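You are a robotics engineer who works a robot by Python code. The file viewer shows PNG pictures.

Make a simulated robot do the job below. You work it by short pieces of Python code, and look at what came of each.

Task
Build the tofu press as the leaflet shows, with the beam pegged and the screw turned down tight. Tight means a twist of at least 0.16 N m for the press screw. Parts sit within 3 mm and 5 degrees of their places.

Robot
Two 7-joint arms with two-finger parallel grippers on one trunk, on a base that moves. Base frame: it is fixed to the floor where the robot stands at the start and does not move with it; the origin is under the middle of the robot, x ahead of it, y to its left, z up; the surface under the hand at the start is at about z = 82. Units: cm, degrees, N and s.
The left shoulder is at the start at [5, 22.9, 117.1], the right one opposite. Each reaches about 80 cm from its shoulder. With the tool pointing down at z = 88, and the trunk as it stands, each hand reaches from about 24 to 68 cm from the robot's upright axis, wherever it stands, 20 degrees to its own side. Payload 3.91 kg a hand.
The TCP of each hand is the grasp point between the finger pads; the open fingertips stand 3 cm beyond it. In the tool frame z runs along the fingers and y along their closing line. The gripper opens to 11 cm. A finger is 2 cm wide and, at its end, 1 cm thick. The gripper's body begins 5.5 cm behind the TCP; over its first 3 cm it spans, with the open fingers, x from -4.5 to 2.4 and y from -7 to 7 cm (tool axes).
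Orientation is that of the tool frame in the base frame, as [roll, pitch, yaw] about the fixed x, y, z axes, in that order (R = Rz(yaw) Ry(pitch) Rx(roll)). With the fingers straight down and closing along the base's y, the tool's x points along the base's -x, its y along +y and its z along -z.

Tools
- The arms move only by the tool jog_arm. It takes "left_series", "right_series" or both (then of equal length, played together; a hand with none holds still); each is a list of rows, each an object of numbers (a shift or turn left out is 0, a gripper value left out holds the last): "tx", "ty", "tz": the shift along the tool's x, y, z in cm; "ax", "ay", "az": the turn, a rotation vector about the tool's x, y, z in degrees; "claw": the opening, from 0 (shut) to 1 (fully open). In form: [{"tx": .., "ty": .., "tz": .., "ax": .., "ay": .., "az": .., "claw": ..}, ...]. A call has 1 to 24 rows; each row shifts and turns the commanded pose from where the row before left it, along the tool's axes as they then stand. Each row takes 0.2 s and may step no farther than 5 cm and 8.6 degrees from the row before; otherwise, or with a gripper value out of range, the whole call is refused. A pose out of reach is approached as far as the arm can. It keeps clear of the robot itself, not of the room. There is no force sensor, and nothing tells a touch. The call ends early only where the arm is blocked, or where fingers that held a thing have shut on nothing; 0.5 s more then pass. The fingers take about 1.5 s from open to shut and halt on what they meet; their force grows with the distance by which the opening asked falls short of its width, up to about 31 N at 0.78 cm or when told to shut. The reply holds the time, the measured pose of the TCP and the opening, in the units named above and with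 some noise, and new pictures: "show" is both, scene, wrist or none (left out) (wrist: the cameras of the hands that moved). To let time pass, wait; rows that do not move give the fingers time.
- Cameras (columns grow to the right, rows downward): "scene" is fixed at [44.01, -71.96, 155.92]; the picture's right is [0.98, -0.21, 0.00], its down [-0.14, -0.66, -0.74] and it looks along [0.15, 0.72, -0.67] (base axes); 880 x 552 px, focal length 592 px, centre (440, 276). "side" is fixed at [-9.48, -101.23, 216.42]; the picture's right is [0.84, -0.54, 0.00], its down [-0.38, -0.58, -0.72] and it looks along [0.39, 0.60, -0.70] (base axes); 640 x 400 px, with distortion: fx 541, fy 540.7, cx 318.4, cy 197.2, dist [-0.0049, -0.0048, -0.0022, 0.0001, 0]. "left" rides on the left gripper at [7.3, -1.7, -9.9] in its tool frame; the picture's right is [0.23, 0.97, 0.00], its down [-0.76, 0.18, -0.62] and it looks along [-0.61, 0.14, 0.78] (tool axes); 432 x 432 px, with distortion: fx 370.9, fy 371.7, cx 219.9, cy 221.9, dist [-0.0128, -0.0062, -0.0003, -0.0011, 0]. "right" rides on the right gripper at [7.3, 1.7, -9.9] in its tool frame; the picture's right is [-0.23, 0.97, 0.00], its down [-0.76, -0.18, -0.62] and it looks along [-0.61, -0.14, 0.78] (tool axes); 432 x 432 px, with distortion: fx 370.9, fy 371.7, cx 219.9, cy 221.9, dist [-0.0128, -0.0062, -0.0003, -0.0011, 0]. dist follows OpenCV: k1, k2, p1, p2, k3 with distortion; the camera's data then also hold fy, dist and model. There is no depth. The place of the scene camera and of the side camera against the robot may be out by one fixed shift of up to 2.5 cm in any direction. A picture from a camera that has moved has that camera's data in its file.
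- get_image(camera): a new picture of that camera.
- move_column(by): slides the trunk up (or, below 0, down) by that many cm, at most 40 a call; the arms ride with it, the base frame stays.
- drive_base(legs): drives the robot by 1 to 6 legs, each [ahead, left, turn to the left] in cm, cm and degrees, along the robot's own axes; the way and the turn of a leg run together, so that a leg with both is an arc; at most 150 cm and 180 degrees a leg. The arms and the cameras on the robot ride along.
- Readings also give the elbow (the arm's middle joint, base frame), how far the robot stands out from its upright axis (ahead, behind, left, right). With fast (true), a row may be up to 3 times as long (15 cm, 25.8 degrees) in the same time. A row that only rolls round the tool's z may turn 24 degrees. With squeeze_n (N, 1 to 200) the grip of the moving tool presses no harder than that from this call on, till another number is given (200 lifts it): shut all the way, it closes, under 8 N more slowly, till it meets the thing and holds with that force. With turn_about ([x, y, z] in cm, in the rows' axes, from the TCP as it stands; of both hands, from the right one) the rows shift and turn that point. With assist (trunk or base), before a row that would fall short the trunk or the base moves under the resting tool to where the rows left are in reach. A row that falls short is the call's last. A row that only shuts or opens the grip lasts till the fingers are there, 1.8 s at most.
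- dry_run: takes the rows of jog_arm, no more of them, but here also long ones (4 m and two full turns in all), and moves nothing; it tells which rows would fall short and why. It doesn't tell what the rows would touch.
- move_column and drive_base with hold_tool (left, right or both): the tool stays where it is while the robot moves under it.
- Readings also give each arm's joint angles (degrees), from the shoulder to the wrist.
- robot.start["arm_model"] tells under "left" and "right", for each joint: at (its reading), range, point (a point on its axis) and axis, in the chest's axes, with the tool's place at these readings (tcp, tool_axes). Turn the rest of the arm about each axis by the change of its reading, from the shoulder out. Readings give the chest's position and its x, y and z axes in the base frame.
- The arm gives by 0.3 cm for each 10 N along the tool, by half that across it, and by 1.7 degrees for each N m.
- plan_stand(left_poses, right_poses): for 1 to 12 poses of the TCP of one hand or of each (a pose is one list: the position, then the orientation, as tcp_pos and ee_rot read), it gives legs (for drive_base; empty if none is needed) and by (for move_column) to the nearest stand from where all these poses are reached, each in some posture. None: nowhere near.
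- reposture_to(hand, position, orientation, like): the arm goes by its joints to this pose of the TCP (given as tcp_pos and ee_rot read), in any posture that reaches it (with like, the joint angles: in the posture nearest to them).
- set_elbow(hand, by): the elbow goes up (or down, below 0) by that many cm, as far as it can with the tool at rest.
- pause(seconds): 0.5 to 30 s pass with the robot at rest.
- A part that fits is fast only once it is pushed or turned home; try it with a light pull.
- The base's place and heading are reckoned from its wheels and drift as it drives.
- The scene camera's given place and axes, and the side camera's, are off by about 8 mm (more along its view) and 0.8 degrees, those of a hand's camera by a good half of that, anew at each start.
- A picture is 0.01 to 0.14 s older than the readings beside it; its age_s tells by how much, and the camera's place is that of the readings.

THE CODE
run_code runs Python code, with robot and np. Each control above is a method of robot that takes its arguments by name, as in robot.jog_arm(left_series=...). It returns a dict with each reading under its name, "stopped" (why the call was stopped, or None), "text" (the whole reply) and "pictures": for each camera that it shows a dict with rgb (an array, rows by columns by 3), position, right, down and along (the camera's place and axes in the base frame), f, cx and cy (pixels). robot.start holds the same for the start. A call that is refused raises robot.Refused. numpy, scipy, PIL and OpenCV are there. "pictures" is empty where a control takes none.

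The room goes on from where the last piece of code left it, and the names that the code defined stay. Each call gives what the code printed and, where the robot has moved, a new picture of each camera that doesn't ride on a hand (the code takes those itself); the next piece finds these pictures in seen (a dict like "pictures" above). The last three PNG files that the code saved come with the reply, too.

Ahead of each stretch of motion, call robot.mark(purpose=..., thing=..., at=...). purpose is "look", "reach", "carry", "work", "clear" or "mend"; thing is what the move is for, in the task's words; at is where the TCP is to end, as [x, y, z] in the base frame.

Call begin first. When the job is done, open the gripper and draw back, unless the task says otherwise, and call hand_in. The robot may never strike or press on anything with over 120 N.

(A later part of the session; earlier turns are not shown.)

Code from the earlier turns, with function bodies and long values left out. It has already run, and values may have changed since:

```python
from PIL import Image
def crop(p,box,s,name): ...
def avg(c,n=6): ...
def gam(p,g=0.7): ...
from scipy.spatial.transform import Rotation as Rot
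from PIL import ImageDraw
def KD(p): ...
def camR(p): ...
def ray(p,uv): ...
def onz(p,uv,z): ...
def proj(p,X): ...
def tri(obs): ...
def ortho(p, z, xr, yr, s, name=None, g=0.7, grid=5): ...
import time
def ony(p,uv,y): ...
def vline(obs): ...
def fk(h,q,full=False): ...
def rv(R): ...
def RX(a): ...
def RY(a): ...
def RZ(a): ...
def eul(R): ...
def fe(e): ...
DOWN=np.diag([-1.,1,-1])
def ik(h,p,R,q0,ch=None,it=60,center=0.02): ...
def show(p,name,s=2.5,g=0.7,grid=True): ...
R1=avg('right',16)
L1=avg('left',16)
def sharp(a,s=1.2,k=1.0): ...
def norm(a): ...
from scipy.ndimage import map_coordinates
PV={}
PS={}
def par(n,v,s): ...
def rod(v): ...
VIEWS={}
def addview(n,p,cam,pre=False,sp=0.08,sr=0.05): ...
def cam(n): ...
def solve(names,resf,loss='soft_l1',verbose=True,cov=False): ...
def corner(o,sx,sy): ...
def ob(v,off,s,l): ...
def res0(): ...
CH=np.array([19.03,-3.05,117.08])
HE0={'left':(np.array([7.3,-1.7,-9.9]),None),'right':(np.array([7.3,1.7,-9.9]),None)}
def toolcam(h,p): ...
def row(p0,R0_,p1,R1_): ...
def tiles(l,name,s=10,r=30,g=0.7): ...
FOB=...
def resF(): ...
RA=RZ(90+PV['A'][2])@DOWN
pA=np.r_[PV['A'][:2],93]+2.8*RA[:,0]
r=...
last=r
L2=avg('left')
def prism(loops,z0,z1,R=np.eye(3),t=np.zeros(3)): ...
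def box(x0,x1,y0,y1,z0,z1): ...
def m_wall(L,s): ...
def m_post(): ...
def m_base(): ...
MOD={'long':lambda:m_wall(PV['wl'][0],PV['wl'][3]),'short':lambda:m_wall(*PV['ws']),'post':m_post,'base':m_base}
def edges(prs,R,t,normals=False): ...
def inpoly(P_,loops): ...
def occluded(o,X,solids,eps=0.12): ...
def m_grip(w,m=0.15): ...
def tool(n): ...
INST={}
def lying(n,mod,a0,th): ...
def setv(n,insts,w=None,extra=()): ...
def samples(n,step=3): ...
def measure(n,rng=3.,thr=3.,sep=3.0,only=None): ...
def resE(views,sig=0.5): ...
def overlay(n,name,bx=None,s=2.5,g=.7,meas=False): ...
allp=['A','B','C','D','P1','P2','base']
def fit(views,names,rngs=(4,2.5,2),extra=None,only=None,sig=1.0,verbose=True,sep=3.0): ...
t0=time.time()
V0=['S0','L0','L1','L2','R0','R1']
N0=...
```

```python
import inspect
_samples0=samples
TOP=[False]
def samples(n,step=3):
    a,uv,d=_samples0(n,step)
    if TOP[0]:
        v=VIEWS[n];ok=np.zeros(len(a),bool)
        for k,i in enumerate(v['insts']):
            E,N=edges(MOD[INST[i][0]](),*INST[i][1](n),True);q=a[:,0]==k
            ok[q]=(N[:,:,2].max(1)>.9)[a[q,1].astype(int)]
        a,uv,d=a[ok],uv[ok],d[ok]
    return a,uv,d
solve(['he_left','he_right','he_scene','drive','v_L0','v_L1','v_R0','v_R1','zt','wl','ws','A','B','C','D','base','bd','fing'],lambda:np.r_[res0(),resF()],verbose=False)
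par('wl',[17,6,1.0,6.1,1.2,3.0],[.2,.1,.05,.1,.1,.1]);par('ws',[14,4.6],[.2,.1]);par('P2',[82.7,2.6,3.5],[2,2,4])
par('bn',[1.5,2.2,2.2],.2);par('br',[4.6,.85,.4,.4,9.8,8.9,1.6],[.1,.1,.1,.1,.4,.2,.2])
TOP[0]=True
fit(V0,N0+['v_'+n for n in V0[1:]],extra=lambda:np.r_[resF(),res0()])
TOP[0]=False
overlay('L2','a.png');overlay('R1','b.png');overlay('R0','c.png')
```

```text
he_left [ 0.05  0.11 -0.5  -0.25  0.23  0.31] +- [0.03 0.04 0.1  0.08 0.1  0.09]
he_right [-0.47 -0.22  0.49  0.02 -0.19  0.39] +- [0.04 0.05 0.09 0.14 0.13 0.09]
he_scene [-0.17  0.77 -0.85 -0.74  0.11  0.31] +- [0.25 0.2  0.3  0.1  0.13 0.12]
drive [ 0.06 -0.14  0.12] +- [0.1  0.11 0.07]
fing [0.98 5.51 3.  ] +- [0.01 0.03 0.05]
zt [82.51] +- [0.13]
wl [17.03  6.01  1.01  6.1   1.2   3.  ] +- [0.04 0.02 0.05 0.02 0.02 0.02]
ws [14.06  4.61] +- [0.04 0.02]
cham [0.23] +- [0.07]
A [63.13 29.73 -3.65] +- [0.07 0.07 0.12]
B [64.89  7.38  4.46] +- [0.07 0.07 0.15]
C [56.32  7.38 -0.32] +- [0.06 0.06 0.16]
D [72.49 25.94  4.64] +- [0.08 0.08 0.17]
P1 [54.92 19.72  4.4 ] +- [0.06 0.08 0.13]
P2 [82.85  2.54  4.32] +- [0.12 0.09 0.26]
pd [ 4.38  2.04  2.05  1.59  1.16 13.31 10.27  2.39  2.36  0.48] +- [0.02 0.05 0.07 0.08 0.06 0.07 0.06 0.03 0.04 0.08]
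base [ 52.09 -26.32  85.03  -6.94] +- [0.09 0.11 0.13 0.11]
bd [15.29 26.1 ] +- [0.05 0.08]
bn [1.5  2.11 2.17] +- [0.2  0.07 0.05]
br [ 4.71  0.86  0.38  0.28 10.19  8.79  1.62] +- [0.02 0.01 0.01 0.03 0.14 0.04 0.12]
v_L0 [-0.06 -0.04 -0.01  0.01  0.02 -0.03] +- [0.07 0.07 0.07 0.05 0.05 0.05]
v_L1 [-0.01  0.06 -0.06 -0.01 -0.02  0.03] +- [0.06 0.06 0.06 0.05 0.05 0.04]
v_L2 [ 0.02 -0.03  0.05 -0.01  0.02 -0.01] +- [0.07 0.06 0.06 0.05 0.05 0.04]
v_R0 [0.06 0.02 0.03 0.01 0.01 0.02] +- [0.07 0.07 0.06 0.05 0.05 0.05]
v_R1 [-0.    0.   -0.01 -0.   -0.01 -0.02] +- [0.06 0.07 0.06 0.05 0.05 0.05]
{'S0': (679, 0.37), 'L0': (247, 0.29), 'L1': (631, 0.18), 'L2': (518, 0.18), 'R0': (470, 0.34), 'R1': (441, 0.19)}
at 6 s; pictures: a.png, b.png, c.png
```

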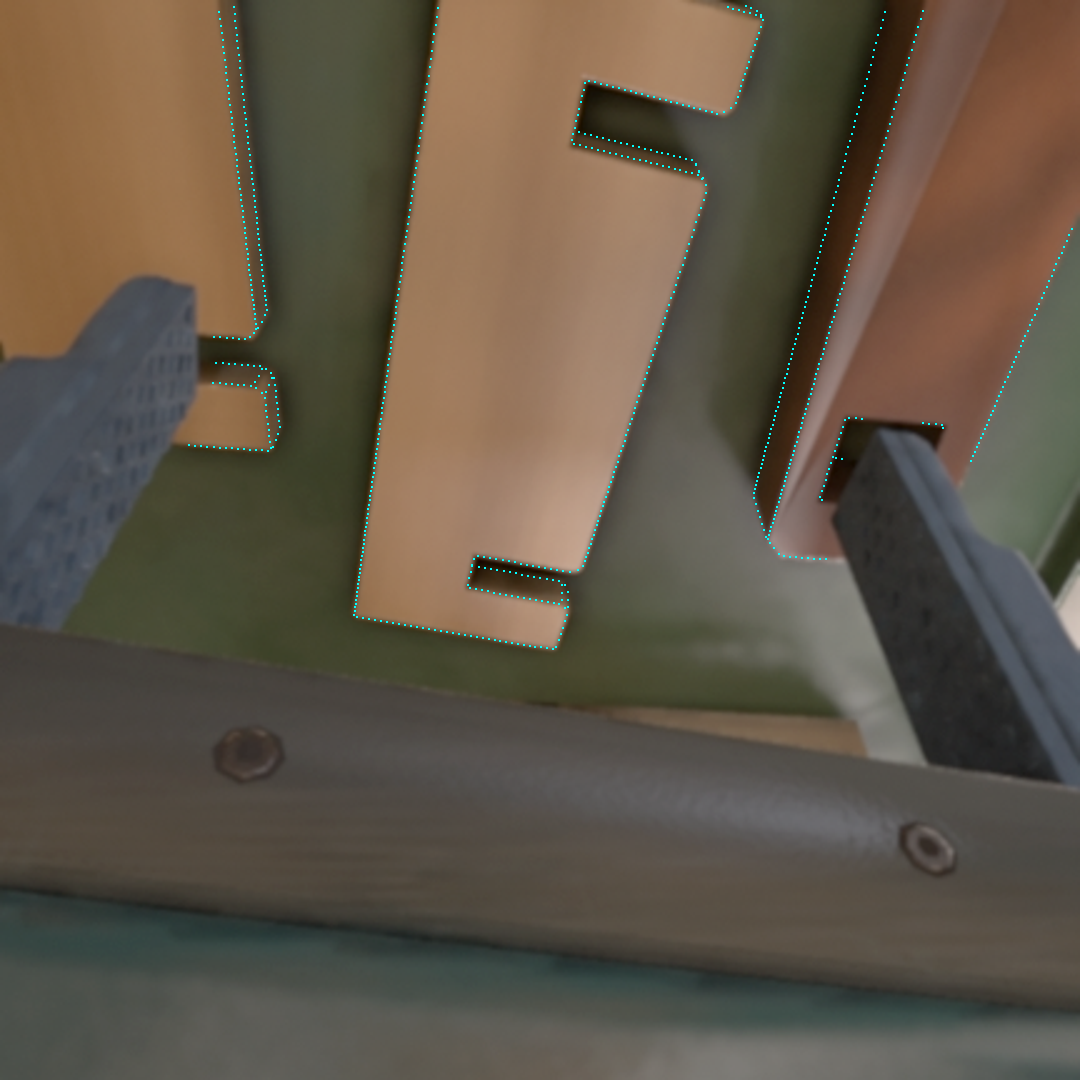

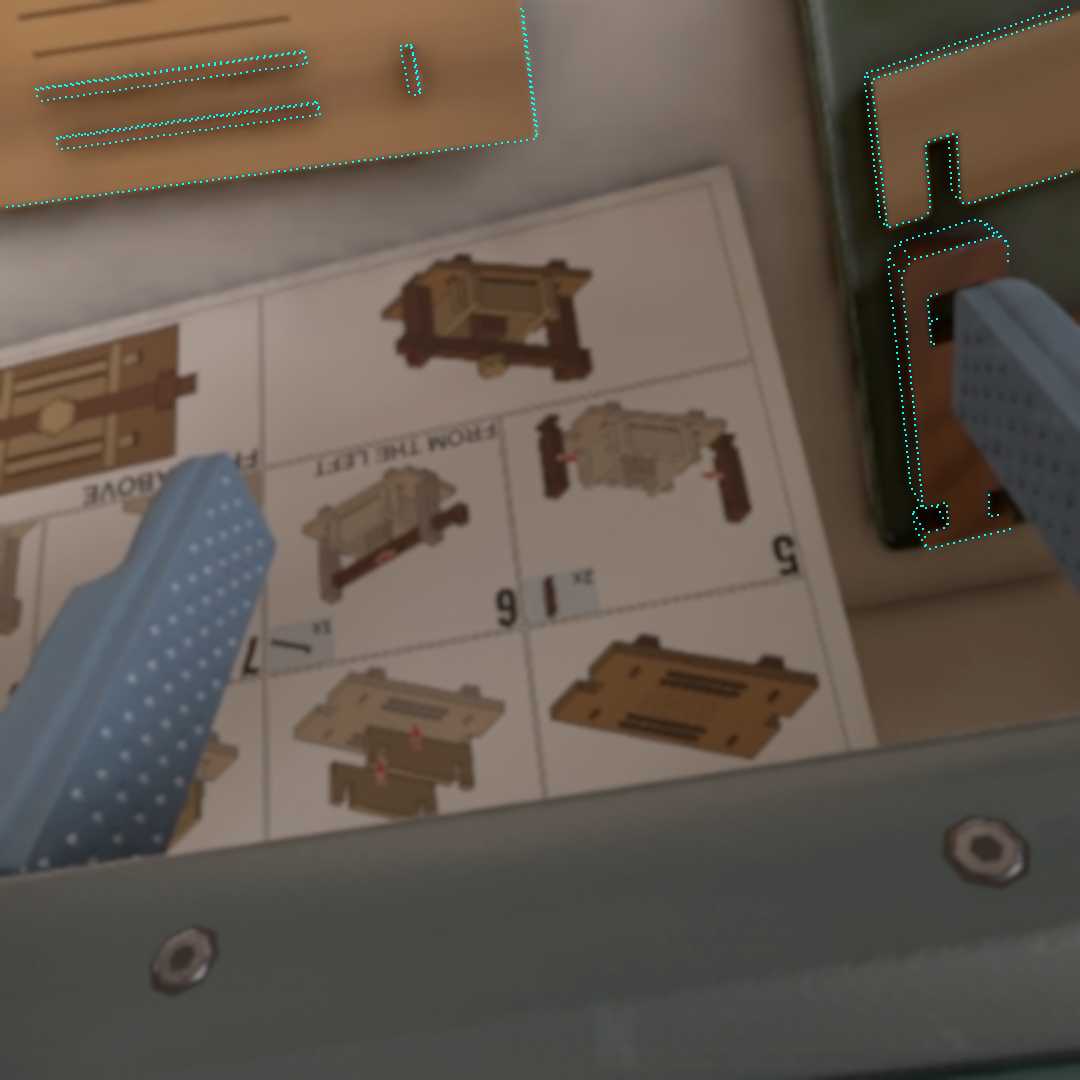

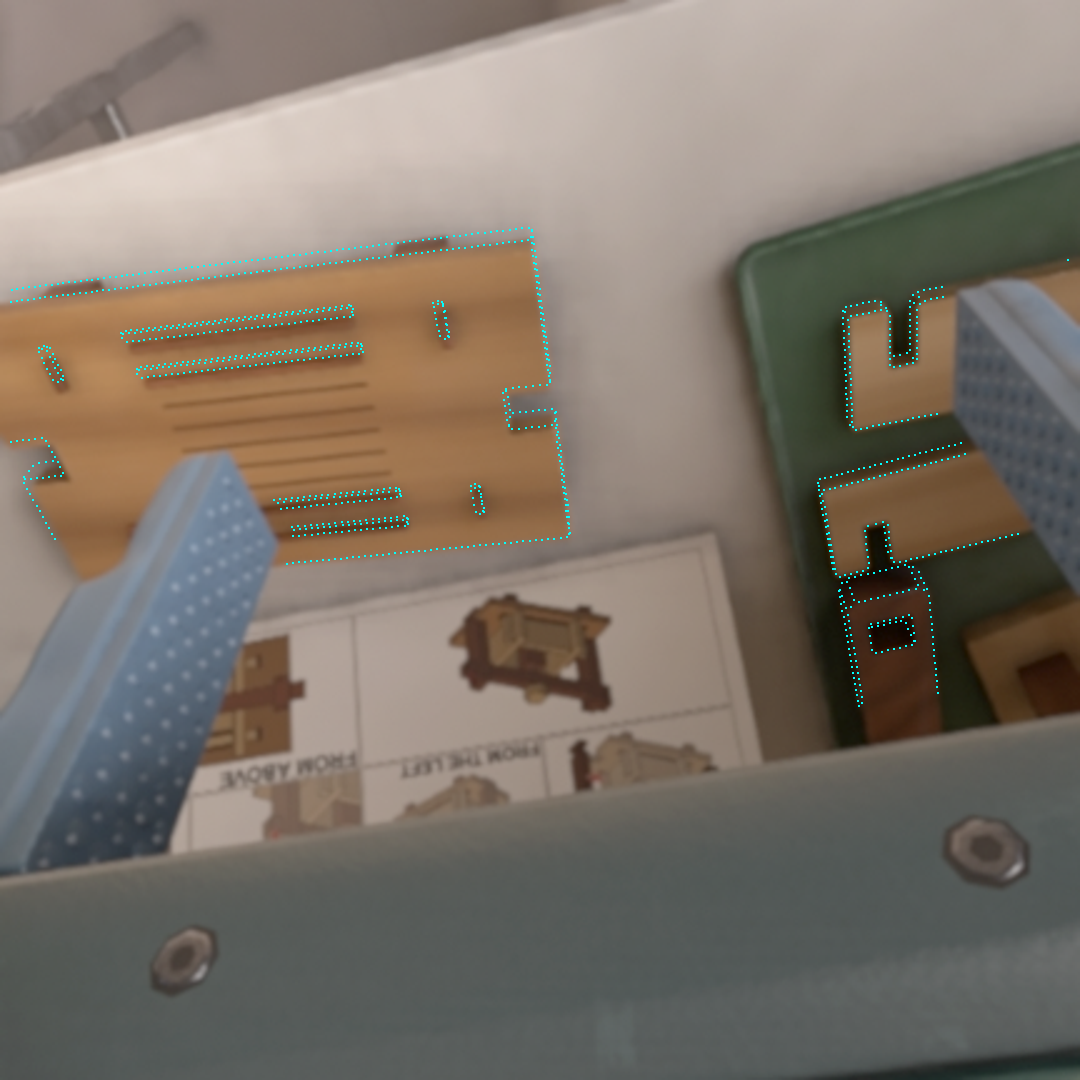

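```python
CMD={'left':[pA.copy(),RA.copy(),11.],'right':[np.array([59.45,-12.95,113.25]),DOWN.copy(),11.]}
def slerp(Ra,Rb,s): return Ra@Rot.from_rotvec(rv(Ra.T@Rb)*s).as_matrix()
def mix(a,b,s): return (a[0]*(1-s)+b[0]*s,slerp(a[1],b[1],s),a[2]*(1-s)+b[2]*s)
def dense(h,wps,blend=0.4):
    W=[tuple(CMD[h])]
    for w in wps: W.append((np.array(w[0],float),W[-1][1] if len(w)<2 or w[1] is None else w[1],W[-1][2] if len(w)<3 else w[2]))
    out=[W[0]]
    for i in range(1,len(W)):
        a=out[-1];b=W[i] if i==len(W)-1 else mix(W[i],W[i-1],blend)
        out+=[mix(a,b,s) for s in np.linspace(0,1,9)[1:]]
        if i<len(W)-1:
            c=mix(W[i],W[i+1],blend)
            out+=[mix(mix(b,W[i],s),mix(W[i],c,s),s) for s in np.linspace(0,1,13)[1:]]
    return out
def plan(paths,v=4.2,w=8.2,blend=0.4,nmin=1):
    D={h:dense(h,wp,blend) for h,wp in paths.items()};C={}
    for h,d in D.items(): C[h]=np.r_[0,np.cumsum([max(np.linalg.norm(b[0]-a[0])/v,np.degrees(np.linalg.norm(rv(a[1].T@b[1])))/w,abs(b[2]-a[2])/1.6,1e-6) for a,b in zip(d,d[1:])])]
    T=max(c[-1] for c in C.values());n=max(nmin,int(np.ceil(T)))
    while True:
        sp=np.minimum(1,np.minimum((np.arange(n)+1)/2,(n-np.arange(n))/2.6))
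        if sp.sum()>=T: break
        n+=1
    u=np.cumsum(sp)/sp.sum();out={}
    for h,d in D.items():
        x=np.interp(u*C[h][-1],C[h],np.arange(len(d)));i=np.minimum(x.astype(int),len(d)-2)
        out[h]=[mix(d[k],d[k+1],s) for k,s in zip(i,x-i)]
    return out,n
def torows(h,ps,start=None):
    a=tuple(CMD[h]) if start is None else start;rows=[]
    for b in ps:
        r=row(a[0],a[1],b[0],b[1])
        if abs(b[2]-a[2])>1e-6: r['claw']=float(np.clip(b[2]/11,0,1))
        rows.append(r);a=b
    return rows
def status(r,hs=('left','right')):
    for h in hs:
        p=np.array(r[h+'_tcp_pos']);R=fe(r[h+'_ee_rot']);pf,Rf=fk(h,r[h+'_joint angles'])
        print(h,'p',p,'err',p-CMD[h][0],'fk err',pf+CH-CMD[h][0],'rot err',np.degrees(rv(R@CMD[h][1].T)),'w',r[h+'_width'],'\n   q',r[h+'_joint angles'],'elbow',r[h+'_elbow'])
    print('t',r['t'],'chest',r['chest position'],'stopped',r['stopped'])
def sim(v=4.2,w=8.2,blend=0.4,**paths):
    ps,n=plan(paths,v,w,blend);print('rows',n)
    for h in ps:
        q=np.array(last[h+'_joint angles']);Q=[];E=[];EL=[]
        for p,R,_ in ps[h]:
            q,e,el=ik(h,p,R,q,it=14);Q.append(q);E.append(e);EL.append(el)
        print(h,'end',q.round(0),'min',np.min(Q,0).round(0),'max',np.max(Q,0).round(0),'err',round(max(E),2),'elbow',el)
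    k=int(np.ceil(n/24));idx=list(range(n-1,-1,-k))[::-1]
    print(robot.dry_run(**{h+'_series':torows(h,[ps[h][i] for i in idx]) for h in ps})['text'])
def go(v=4.2,w=8.2,blend=0.4,nmin=1,quiet=False,kw={},**paths):
    global last
    ps,n=plan(paths,v,w,blend,nmin);k=int(np.ceil(n/24));cut=np.linspace(0,n,k+1).round().astype(int)
    for a,b in zip(cut,cut[1:]):
        r=robot.jog_arm(**{h+'_series':torows(h,ps[h][a:b]) for h in ps},**kw);last=r
        for h in ps: CMD[h]=list(ps[h][b-1])
        if r['stopped'] or any(np.linalg.norm(np.array(r[h+'_tcp_pos'])-CMD[h][0])>1.5 for h in ps):
            print(r['text']);raise RuntimeError('stopped: %s'%r['stopped'])
    if not quiet: status(r,list(ps))
    return r
def grip(h,w,**kw):
    global last
    r=robot.jog_arm(**{h+'_series':[dict(claw=w/11)]},**kw);CMD[h][2]=w;last=r;status(r,[h]);return r
def snap(n,h,insts,k=6):
    p=avg(h,k);addview(n,p,h);setv(n,insts,last[h+'_width'] if h in CMD else None)
    if h in CMD:   # fuse the three readings of the hand's place
        Rt,pt=tool(n);pf=fk(h,last[h+'_joint angles'])[0]+CH
        VIEWS[n]['o']=VIEWS[n]['o']+(np.array(last[h+'_tcp_pos'])-pt)/2;PS['v_'+n][:3]=0.05
        VIEWS[n]['cmd']=[np.copy(x) for x in CMD[h]];VIEWS[n]['fk']=pf
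    return p
RA=RZ(90+PV['A'][2])@DOWN
gA=np.r_[PV['A'][:2],85.63]+2.8*RA[:,0]
robot.mark(purpose='reach',thing='first long wall',at=gA.tolist())
r=go(left=[(gA+[0,0,3],RA,7.6),(gA,RA,7.6)],v=2.5)
print(r['text'])
snap('L3','left',allp);overlay('L3','a.png')
```

```text
left p [63.06 26.95 85.73] err [0.1  0.02 0.1 ] fk err [0.02 0.02 0.04] rot err [-0.01 -0.1   0.15] w 7.67 
   q [76.2, 59.7, -95.0, 102.0, -100.6, 75.0, -49.4] elbow [41.28, 46.01, 112.74]
t 7.7 chest [19.13, -3.05, 116.97] stopped None
t: 7.7
left_tcp_pos: [63.06, 26.95, 85.73]
left_ee_rot: [-179.9, 0.0, -93.5]
left_width: 7.67
left_joint angles: [76.2, 59.7, -95.0, 102.0, -100.6, 75.0, -49.4]
left_elbow: [41.28, 46.01, 112.74]
right_tcp_pos: [59.42, -12.94, 113.28]
right_ee_rot: [-179.9, -0.1, 180.0]
right_width: 11.0
right_joint angles: [102.2, 31.2, -76.6, 104.1, -74.5, 106.2, -103.6]
right_elbow: [50.56, -40.71, 123.4]
left joints allow a turn about the tool's z of: [120.0, -220.0]
trunk travel left (down, up): [-39.1, 11.2]
robot x, y, heading: [18.81, -3.48, -0.1]
stands out: [49.7, 29.5, 55.1, 43.6]
chest position: [19.13, -3.05, 116.97]
chest axes: [[1.0, -0.0005, 0.0], [0.0005, 1.0, 0.0], [0.0, 0.0, 1.0]]
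at 8 s; pictures: scene, side, a.png
```

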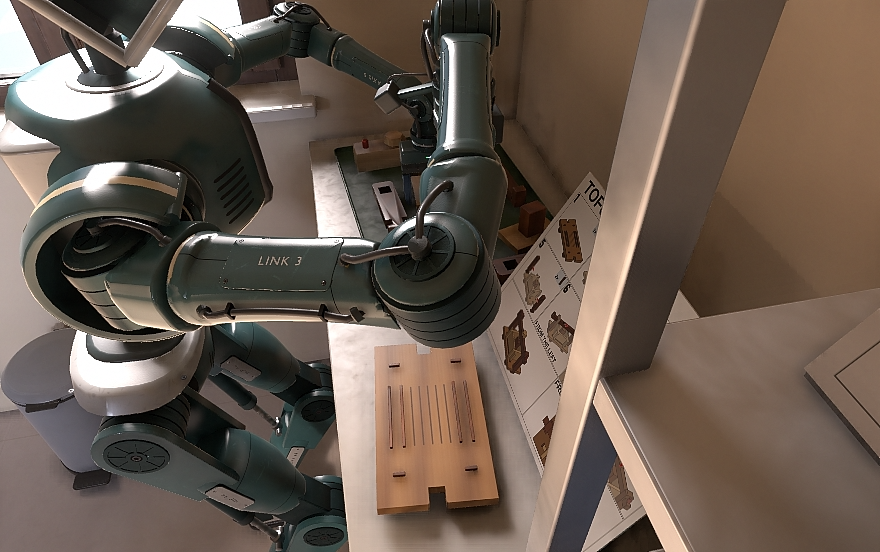

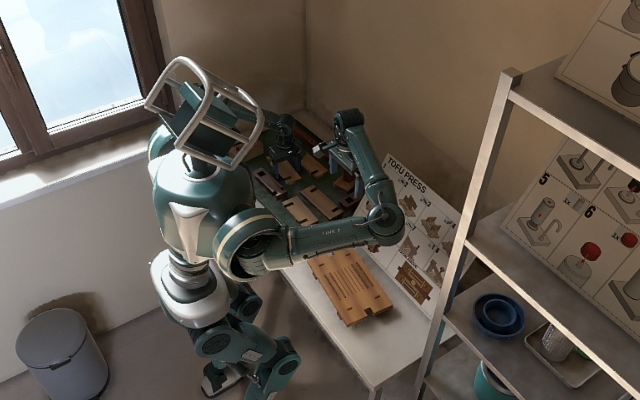

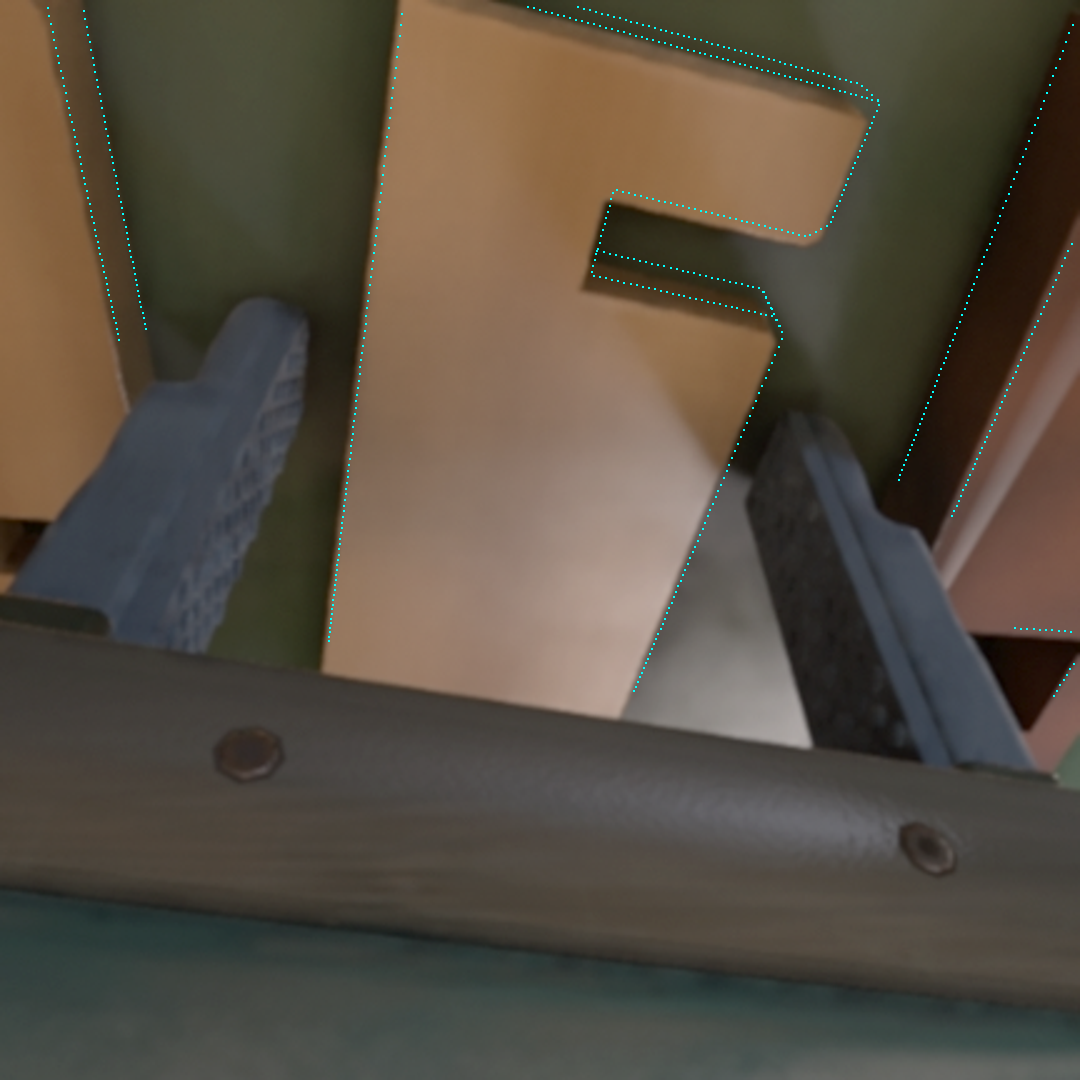

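```python
print(VIEWS['L3']['p']['position']-RA@HE0['left'][0],tool('L3')[1],gA,np.degrees(rv(tool('L3')[0]@RA.T)))
TOP[0]=True
PS['v_L3'][:3]=.1
fit(['L3'],['v_L3'],rngs=(8,4,2))
PV['bd'][0]=15.0;PV['base'][0]+=.1;par('br',[4.6,.85,.4,.4,9.8,8.9,1.6],[.02,.1,.1,.1,.4,.2,.2])
V0=['S0','L0','L1','L2','L3','R1']
fit(V0,N0+['v_'+n for n in V0[1:]]+['v_R0'],extra=lambda:np.r_[resF(),res0()],rngs=(2.5,2))
TOP[0]=False
overlay('L3','a.png')
```

```text
[63.01 26.97 85.85] [63.03 26.96 85.79] [62.96 26.93 85.63] [-0.01  0.01  0.08]
v_L3 [-0.07 -0.14 -0.    0.   -0.03  0.05] +- [0.01 0.01 0.01 0.05 0.04 0.03]
{'L3': (320, 0.28)}
he_left [ 0.04  0.1  -0.56 -0.32  0.28  0.2 ] +- [0.03 0.04 0.1  0.07 0.1  0.09]
he_right [-0.49 -0.29  0.43 -0.3  -0.14  0.41] +- [0.05 0.05 0.09 0.15 0.16 0.1 ]
he_scene [ 0.11  1.69 -0.18 -0.26  0.01  0.2 ] +- [0.25 0.22 0.27 0.1  0.12 0.12]
drive [-0.04 -0.11  0.07] +- [0.1  0.12 0.09]
fing [0.98 5.53 3.  ] +- [0.01 0.03 0.05]
zt [82.47] +- [0.12]
wl [17.04  6.02  1.    6.12  1.29  3.02] +- [0.04 0.01 0.05 0.02 0.01 0.01]
ws [14.09  4.62] +- [0.04 0.02]
cham [0.17] +- [0.05]
A [63.19 29.84 -3.58] +- [0.06 0.07 0.11]
B [64.99  7.42  4.58] +- [0.06 0.07 0.16]
C [56.4   7.4  -0.27] +- [0.06 0.06 0.16]
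D [72.58 26.04  4.71] +- [0.06 0.07 0.15]
P1 [54.97 19.77  4.57] +- [0.05 0.08 0.13]
P2 [83.03  2.6   4.4 ] +- [0.11 0.09 0.28]
pd [ 4.4   2.07  2.05  1.6   1.17 13.34 10.29  2.44  2.38  0.49] +- [0.01 0.05 0.07 0.08 0.06 0.07 0.06 0.03 0.05 0.09]
base [ 52.3  -26.37  85.04  -6.86] +- [0.09 0.1  0.12 0.11]
bd [15.06 26.05] +- [0.05 0.07]
bn [1.5  2.08 2.19] +- [0.2  0.07 0.06]
br [4.59 0.9  0.4  0.46 9.85 8.85 1.65] +- [0.02 0.01 0.01 0.05 0.14 0.04 0.12]
v_L0 [-0.04 -0.03 -0.01  0.01  0.02 -0.02] +- [0.07 0.07 0.07 0.05 0.05 0.05]
v_L1 [-0.01  0.09 -0.04 -0.   -0.01  0.04] +- [0.06 0.06 0.06 0.05 0.05 0.04]
v_L2 [ 0.07  0.    0.06  0.    0.01 -0.02] +- [0.06 0.05 0.05 0.05 0.05 0.04]
v_L3 [-0.02 -0.1  -0.02 -0.   -0.01  0.01] +- [0.06 0.05 0.06 0.05 0.05 0.04]
v_R1 [-0.03 -0.   -0.02 -0.   -0.   -0.01] +- [0.06 0.07 0.07 0.05 0.05 0.05]
v_R0 [ 0.04  0.02  0.02  0.   -0.01  0.02] +- [0.07 0.07 0.07 0.05 0.05 0.05]
{'S0': (691, 0.19), 'L0': (252, 0.28), 'L1': (627, 0.21), 'L2': (538, 0.16), 'L3': (403, 0.27), 'R1': (441, 0.18)}
at 8 s; pictures: a.png
```

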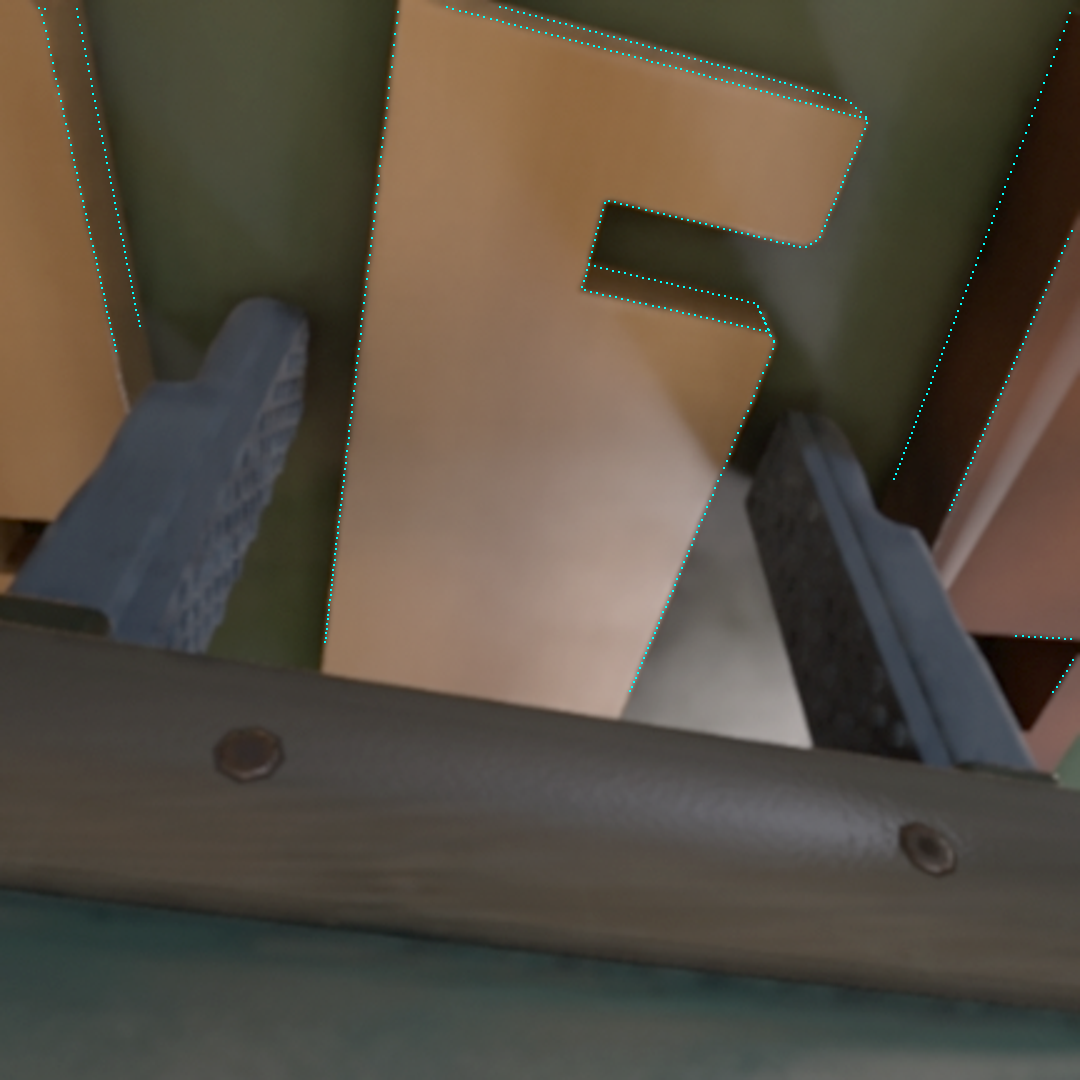

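```python
grip('left',0)
def snap(n,h,insts,k=6):
    p=avg(h,k);addview(n,p,h);setv(n,insts,last[h+'_width'] if h in CMD else None)
    if h in CMD:
        Rt,pt=tool(n);pf=fk(h,last[h+'_joint angles'])[0]+CH
        VIEWS[n]['o']=VIEWS[n]['o']+(np.array(last[h+'_tcp_pos'])-pt)*.2+(pf-pt)*.6;PS['v_'+n][:3]=0.05
        VIEWS[n]['cmd']=[np.copy(x) for x in CMD[h]];VIEWS[n]['fk']=pf
    return p
# clearance check by boxes
def gboxes(h,w):
    s=-1 if h=='left' else 1
    B=[(-4.5,2.4,-7,7,-8.5,-5.5),(-4.8,3.2,-7,7,-12,-8.5),(-4.5,4.5,-4.5,4.5,-24,-12),(5.8,10.2,s*1.9-2,s*1.9+2,-13.5,-9)]
    for a in(-1,1): B+=[(-1,1,*sorted((a*w/2,a*(w/2+1))),0,3),(-1.1,1.1,*sorted((a*w/2,a*(w/2+1.6))),-5.5,0.6)]
    return B
def bb(prs):
    o=[]
    for pr in prs:
        l=pr['loops'][0];P_=np.r_[np.c_[l,np.full(len(l),pr['z0'])],np.c_[l,np.full(len(l),pr['z1'])]]@pr['R'].T+pr['t'];o.append(tuple(np.c_[P_.min(0),P_.max(0)].ravel()))
    return o
def bpts(B,st=1.0):
    o=[]
    for b in B:
        g=[np.linspace(b[2*i],b[2*i+1],max(2,int((b[2*i+1]-b[2*i])/st)+1)) for i in range(3)]
        G=np.stack(np.meshgrid(*g,indexing='ij'),-1);m=np.ones(G.shape[:3],bool);m[1:-1,1:-1,1:-1]=False;o.append(G[m])
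    return np.concatenate(o)
def bdist(X,B,R,t):
    L=(X-t)@R;d=1e9
    for b in B:
        b=np.array(b);q=np.maximum(b[::2]-L,L-b[1::2]);d=min(d,(np.linalg.norm(np.maximum(q,0),axis=1)+np.minimum(q.max(1),0)).min())
    return d
I3=np.eye(3);Z3=np.zeros(3)
ENV={'tray':([(39,92,-55,57,70,82.45)],I3,Z3),'leaflet':([(0,3,-50,-5.5,0,32)],RY(28),np.array([64.,0,82])),'block':([(48.5,62.5,40,48,82,92)],I3,Z3),'lid':([(73,86,6,19,82,83.6),(77,82,9,15,82,90)],I3,Z3),'beam':([(78,83,20,52,82,87)],I3,Z3),'shelf':([(54,100,-100,-53,0,200)],I3,Z3),'wallL':([(0,100,59,70,0,200)],I3,Z3),'wallB':([(92,100,-60,70,0,200)],I3,Z3),'chest':([(0,37,-20,14,95,130)],I3,Z3)}
HELD={'left':None,'right':None}
STATIC=['B','C','D','P1','P2','base']
def clear(v=4.2,w=8.2,blend=0.4,thr=3,**paths):
    ps,n=plan(paths,v/2,w/2,blend);env=dict(ENV)
    for i in STATIC: env[i]=(bb(MOD[INST[i][0]]()),*INST[i][1](None))
    res={}
    for k in range(n):
        body={}
        for h in CMD:
            p,R,wd=ps[h][k] if h in ps else CMD[h]
            if HELD[h]: wd=last[h+'_width'];md,Rh,th=HELD[h];body[h+':held']=(bb(MOD[md]()),R@Rh,p+R@th)
            body[h]=(gboxes(h,wd),R,p)
        for a,(B,R,p) in body.items():
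            if a.split(':')[0] not in ps: continue
            X=bpts(B)@R.T+p
            for e,o in list(env.items())+[(b,o) for b,o in body.items() if b[0]!=a[0]]:
                d=bdist(X,*o)
                if d<res.get((a,e),(thr,))[0]: res[(a,e)]=(round(float(d),2),f'{k+1}/{n}')
    print('clearance',res)
def inhand(n,h,mod,R0_,t0_,sig=[.3,.3,.3,2,2,2]):
    par(n,np.zeros(6),sig)
    def rel(): return rod(PV[n][3:])@R0_,t0_+PV[n][:3]
    def f(v):
        Rt,pt=tool(v) if VIEWS[v]['cam']==h else VIEWS[v]['other']()
        R,t=rel();return Rt@R,pt+Rt@t
    INST[n]=(mod,f);REL[n]=rel
REL={}
Rt,pt=tool('L3');Rw,tw=INST['A'][1](None)
inhand('A@L','left','long',Rt.T@Rw,Rt.T@(tw-pt))
snap('L4','left',['A@L']);TOP[0]=True;fit(['L4'],['A@L'],rngs=(5,2));TOP[0]=False
print(REL['A@L']());HELD['left']=('long',*REL['A@L']())
WH=np.array([56.,-2,98])
RLh=np.array([[1,0,0],[0,0,1],[0,-1,0.]]).T
pLh=WH-RLh@HELD['left'][2]
pl=[(gA+[0,-1,9],slerp(RA,RLh,.08)),(pLh+[0,9,0],slerp(RA,RLh,.92)),(pLh,RLh)]
pr_=[(WH+[0,0,3.2+6.5],DOWN,4.0)]
clear(left=pl,right=pr_);sim(left=pl,right=pr_)
```

```text
left p [63.06 26.95 85.73] err [0.1  0.02 0.1 ] fk err [ 0.01 -0.    0.04] rot err [-0.01 -0.1   0.15] w 5.92 
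   q [76.2, 59.7, -95.0, 102.1, -100.7, 75.0, -49.4] elbow [41.28, 46.01, 112.74]
t 8.8 chest [19.13, -3.05, 116.97] stopped None
A@L [-0.01 -0.01  0.03 -0.02  0.36 -0.08] +- [0.01 0.01 0.03 0.5  0.24 0.06]
{'L4': (248, 0.2)}
(array([[-1.  ,  0.  , -0.01],
       [ 0.  ,  1.  , -0.  ],
       [ 0.01, -0.  , -1.  ]]), array([-2.99, -0.  ,  2.83]))
clearance {('left:held', 'tray'): (0.66, '1/34'), ('left:held', 'block'): (1.55, '1/34'), ('left:held', 'D'): (2.75, '1/34'), ('left:held', 'P1'): (2.59, '1/34'), ('left', 'tray'): (1.16, '1/34'), ('left', 'D'): (2.5, '1/34'), ('left', 'P1'): (2.23, '1/34'), ('left', 'right'): (2.32, '34/34'), ('right', 'left'): (2.32, '34/34')}
rows 18
left end [ 52.  51. -78. 106. -13.  36. -18.] min [ 52.  51. -94.  91. -97.  36. -49.] max [ 82.  61. -78. 106. -13.  87. -18.] err 0.0 elbow [ 40.7   42.8  104.42]
right end [108.  15. -91. 103. -72.  89. -92.] min [ 103.   15.  -91.  103.  -74.   89. -103.] max [108.  31. -78. 105. -72. 105. -92.] err 0.0 elbow [ 53.03 -31.92 126.51]
every row is in reach
at 9 s; pictures: scene, side
```

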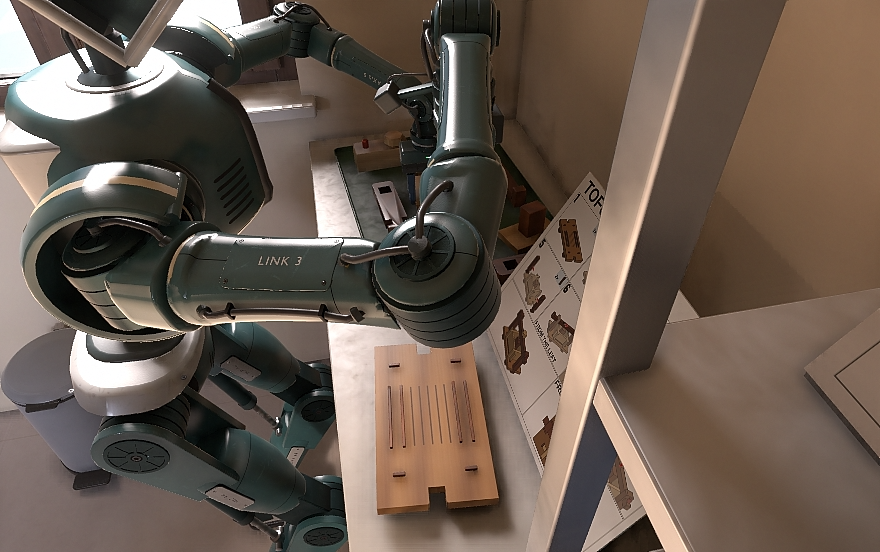

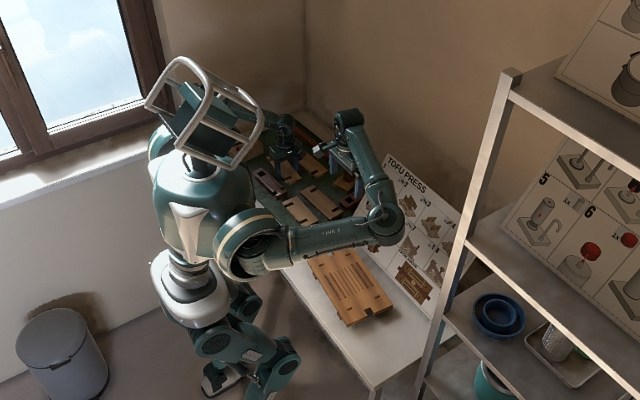

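```python
robot.mark(purpose='carry',thing='first long wall',at=pLh.tolist())
r=go(left=pl,right=pr_)
def snap2(a,b,insts):
    snap(a,'left',insts);snap(b,'right',insts)
    VIEWS[a]['other']=lambda:tool(b);VIEWS[b]['other']=lambda:tool(a)
    VIEWS[a]['extra']=[(m_grip(last['right_width']),*tool(b))];VIEWS[b]['extra']=[(m_grip(last['left_width']),*tool(a))]
snap2('L5','R5',['A@L','B','C','P2','base'])
overlay('L5','a.png');overlay('R5','b.png')
```

```text
left p [58.93  1.02 98.13] err [-0.06  0.19  0.13] fk err [-0.05  0.1   0.1 ] rot err [-0.2  0.   0. ] w 5.92 
   q [52.5, 51.6, -78.7, 106.4, -11.6, 36.3, -19.2] elbow [40.8, 42.86, 104.76]
right p [ 56.01  -1.98 107.66] err [ 0.01  0.02 -0.04] fk err [-0.06  0.01 -0.04] rot err [-0.2  0.  -0.2] w 4.16 
   q [101.4, 14.4, -84.4, 103.1, -77.3, 95.8, -89.9] elbow [53.9, -31.59, 123.17]
t 12.9 chest [19.13, -3.04, 117.01] stopped None
at 13 s; pictures: scene, side, a.png, b.png
```

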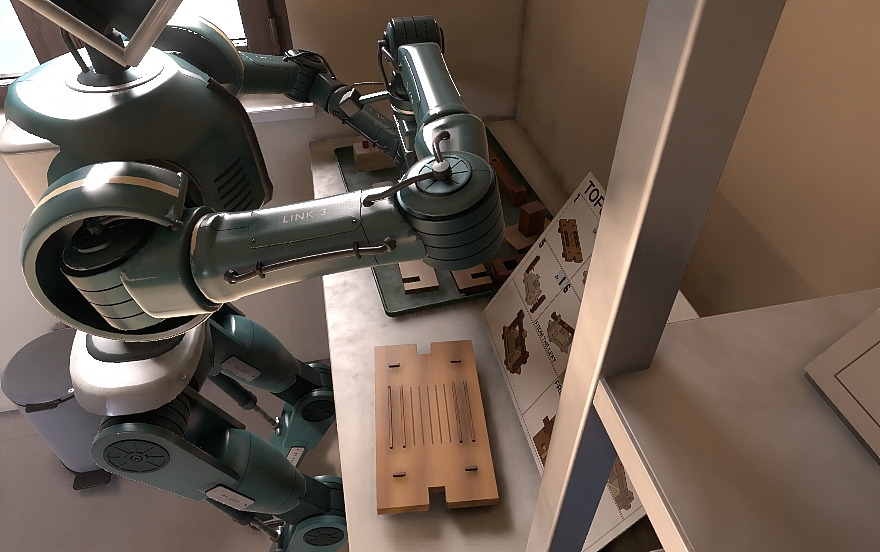

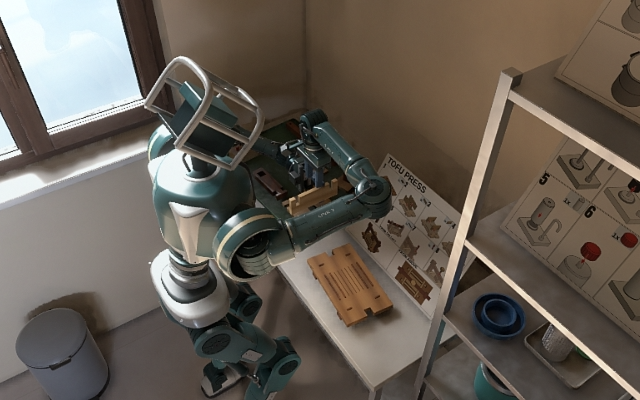

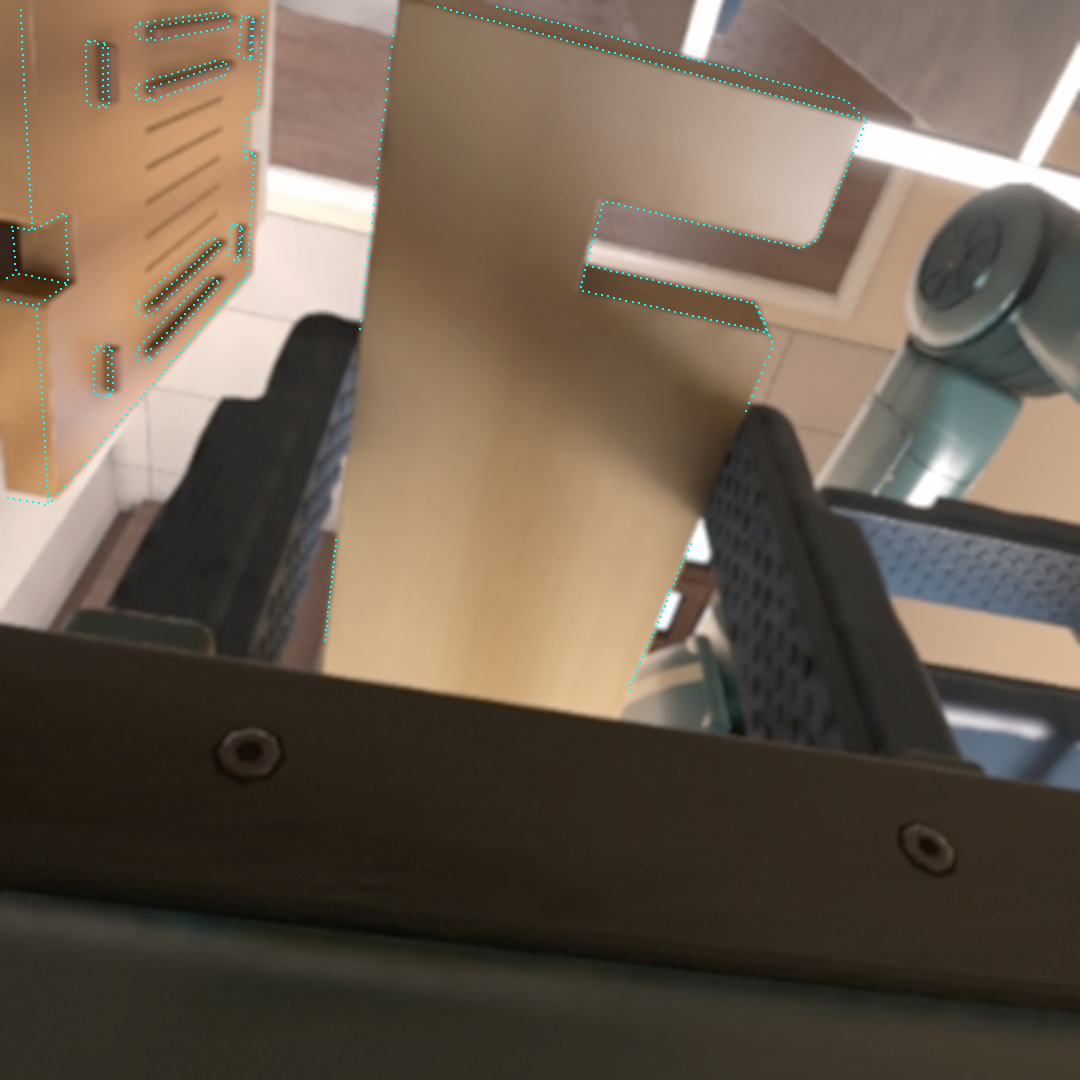

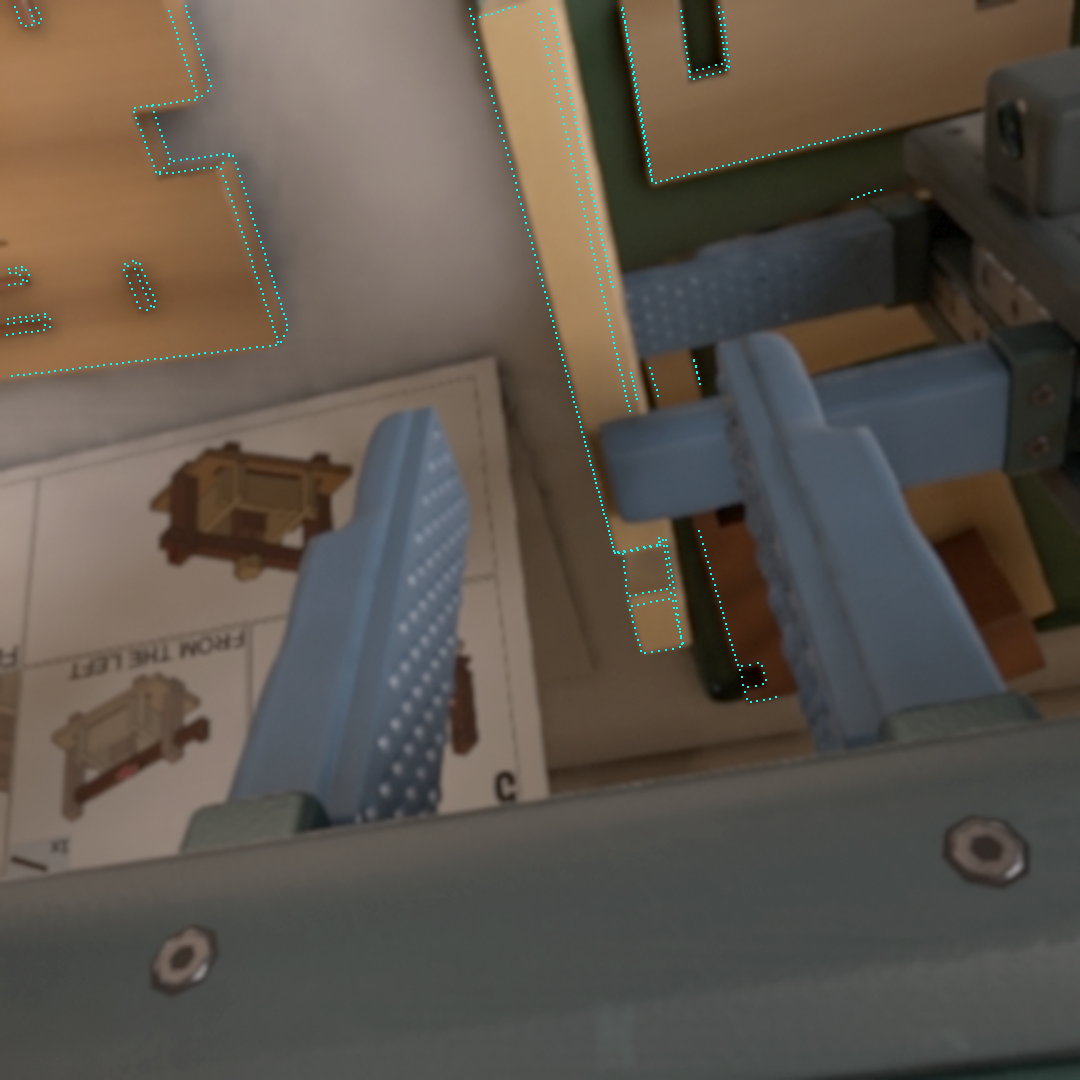

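```python
PS['v_L5'][:3]=.15;PS['v_R5'][:3]=.1
fit(['L5'],['v_L5'],rngs=(8,4,2),only=['base'])
TOP[0]=True
fit(['R5'],['v_R5'],rngs=(4,2),only=['base','C'])
V0=['S0','L0','L1','L2','L3','R1','L5','R5']
fit(V0,N0+['v_'+n for n in V0[1:]]+['v_R0'],extra=lambda:np.r_[resF(),res0()],rngs=(2.5,2),only=allp)
TOP[0]=False
for n in ['L5','R5']: print(n,tool(n)[1],VIEWS[n]['cmd'][0],VIEWS[n]['fk'],VIEWS[n]['p']['position']-tool(n)[0]@HE0[VIEWS[n]['cam']][0],np.degrees(rv(tool(n)[0]@VIEWS[n]['cmd'][1].T)))
overlay('L5','a.png',(0,0,140,220),5);overlay('R5','b.png')
```

```text
v_L5 [-0.1   0.15 -0.17  0.08  0.03  0.02] +- [0.04 0.05 0.04 0.04 0.04 0.04]
{'L5': (249, 0.61)}
v_R5 [-0.12  0.06  0.06  0.01  0.01 -0.02] +- [0.03 0.03 0.04 0.05 0.05 0.03]
{'R5': (219, 0.22)}
he_left [ 0.05  0.12 -0.61 -0.31  0.27  0.08] +- [0.03 0.04 0.07 0.07 0.07 0.07]
he_right [-0.51 -0.28  0.39 -0.33 -0.05  0.34] +- [0.04 0.05 0.07 0.13 0.13 0.09]
he_scene [ 0.4   1.78  0.03 -0.19 -0.13  0.18] +- [0.21 0.18 0.25 0.09 0.11 0.11]
drive [-0.01 -0.09  0.01] +- [0.1  0.11 0.09]
fing [0.98 5.54 2.98] +- [0.01 0.03 0.05]
zt [82.55] +- [0.1]
wl [17.03  6.02  1.    6.12  1.29  3.02] +- [0.04 0.01 0.05 0.01 0.01 0.01]
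ws [14.09  4.61] +- [0.03 0.02]
cham [0.18] +- [0.04]
A [63.16 29.8  -3.49] +- [0.05 0.06 0.09]
B [65.    7.39  4.68] +- [0.05 0.05 0.14]
C [56.41  7.37 -0.25] +- [0.05 0.05 0.14]
D [72.55 26.02  4.8 ] +- [0.06 0.06 0.13]
P1 [54.97 19.73  4.66] +- [0.05 0.07 0.1 ]
P2 [83.05  2.6   4.45] +- [0.1  0.08 0.25]
pd [ 4.39  2.07  2.05  1.6   1.16 13.35 10.28  2.43  2.39  0.52] +- [0.01 0.05 0.07 0.08 0.06 0.06 0.06 0.03 0.04 0.09]
base [ 52.39 -26.36  85.14  -6.8 ] +- [0.07 0.09 0.09 0.09]
bd [15.01 26.  ] +- [0.04 0.07]
bn [1.5  2.09 2.15] +- [0.2  0.03 0.03]
br [4.6  0.9  0.42 0.44 9.88 8.83 1.69] +- [0.01 0.01 0.01 0.03 0.12 0.03 0.09]
v_L0 [-0.05 -0.02 -0.01  0.01  0.02 -0.02] +- [0.07 0.07 0.07 0.05 0.05 0.05]
v_L1 [ 0.02  0.08 -0.04  0.01 -0.01  0.02] +- [0.06 0.05 0.06 0.04 0.05 0.04]
v_L2 [ 0.04 -0.01  0.07  0.01  0.02 -0.02] +- [0.05 0.05 0.05 0.05 0.05 0.04]
v_L3 [-0.04 -0.11 -0.    0.   -0.01  0.01] +- [0.05 0.05 0.05 0.05 0.05 0.04]
v_R1 [ 0.03 -0.02 -0.05 -0.   -0.01 -0.03] +- [0.06 0.06 0.06 0.05 0.05 0.04]
v_L5 [ 0.01  0.06 -0.08  0.03  0.03  0.  ] +- [0.09 0.1  0.1  0.04 0.05 0.05]
v_R5 [-0.07  0.04  0.04  0.    0.01  0.02] +- [0.05 0.05 0.07 0.05 0.05 0.04]
v_R0 [ 0.05  0.01  0.03 -0.   -0.01  0.01] +- [0.07 0.07 0.07 0.05 0.05 0.05]
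{'S0': (690, 0.19), 'L0': (246, 0.29), 'L1': (628, 0.21), 'L2': (542, 0.17), 'L3': (405, 0.28), 'R1': (440, 0.22), 'L5': (190, 0.5), 'R5': (258, 0.21)}
L5 [58.96  0.98 98.05] [58.99  0.83 98.  ] [58.95  0.93 98.11] [58.97  0.79 98.19] [-0.15 -0.07  0.01]
R5 [ 55.85  -1.91 107.72] [ 56.   -2.  107.7] [ 55.94  -1.99 107.66] [ 55.78  -1.8  107.73] [-0.19 -0.07 -0.21]
at 13 s; pictures: a.png, b.png
```

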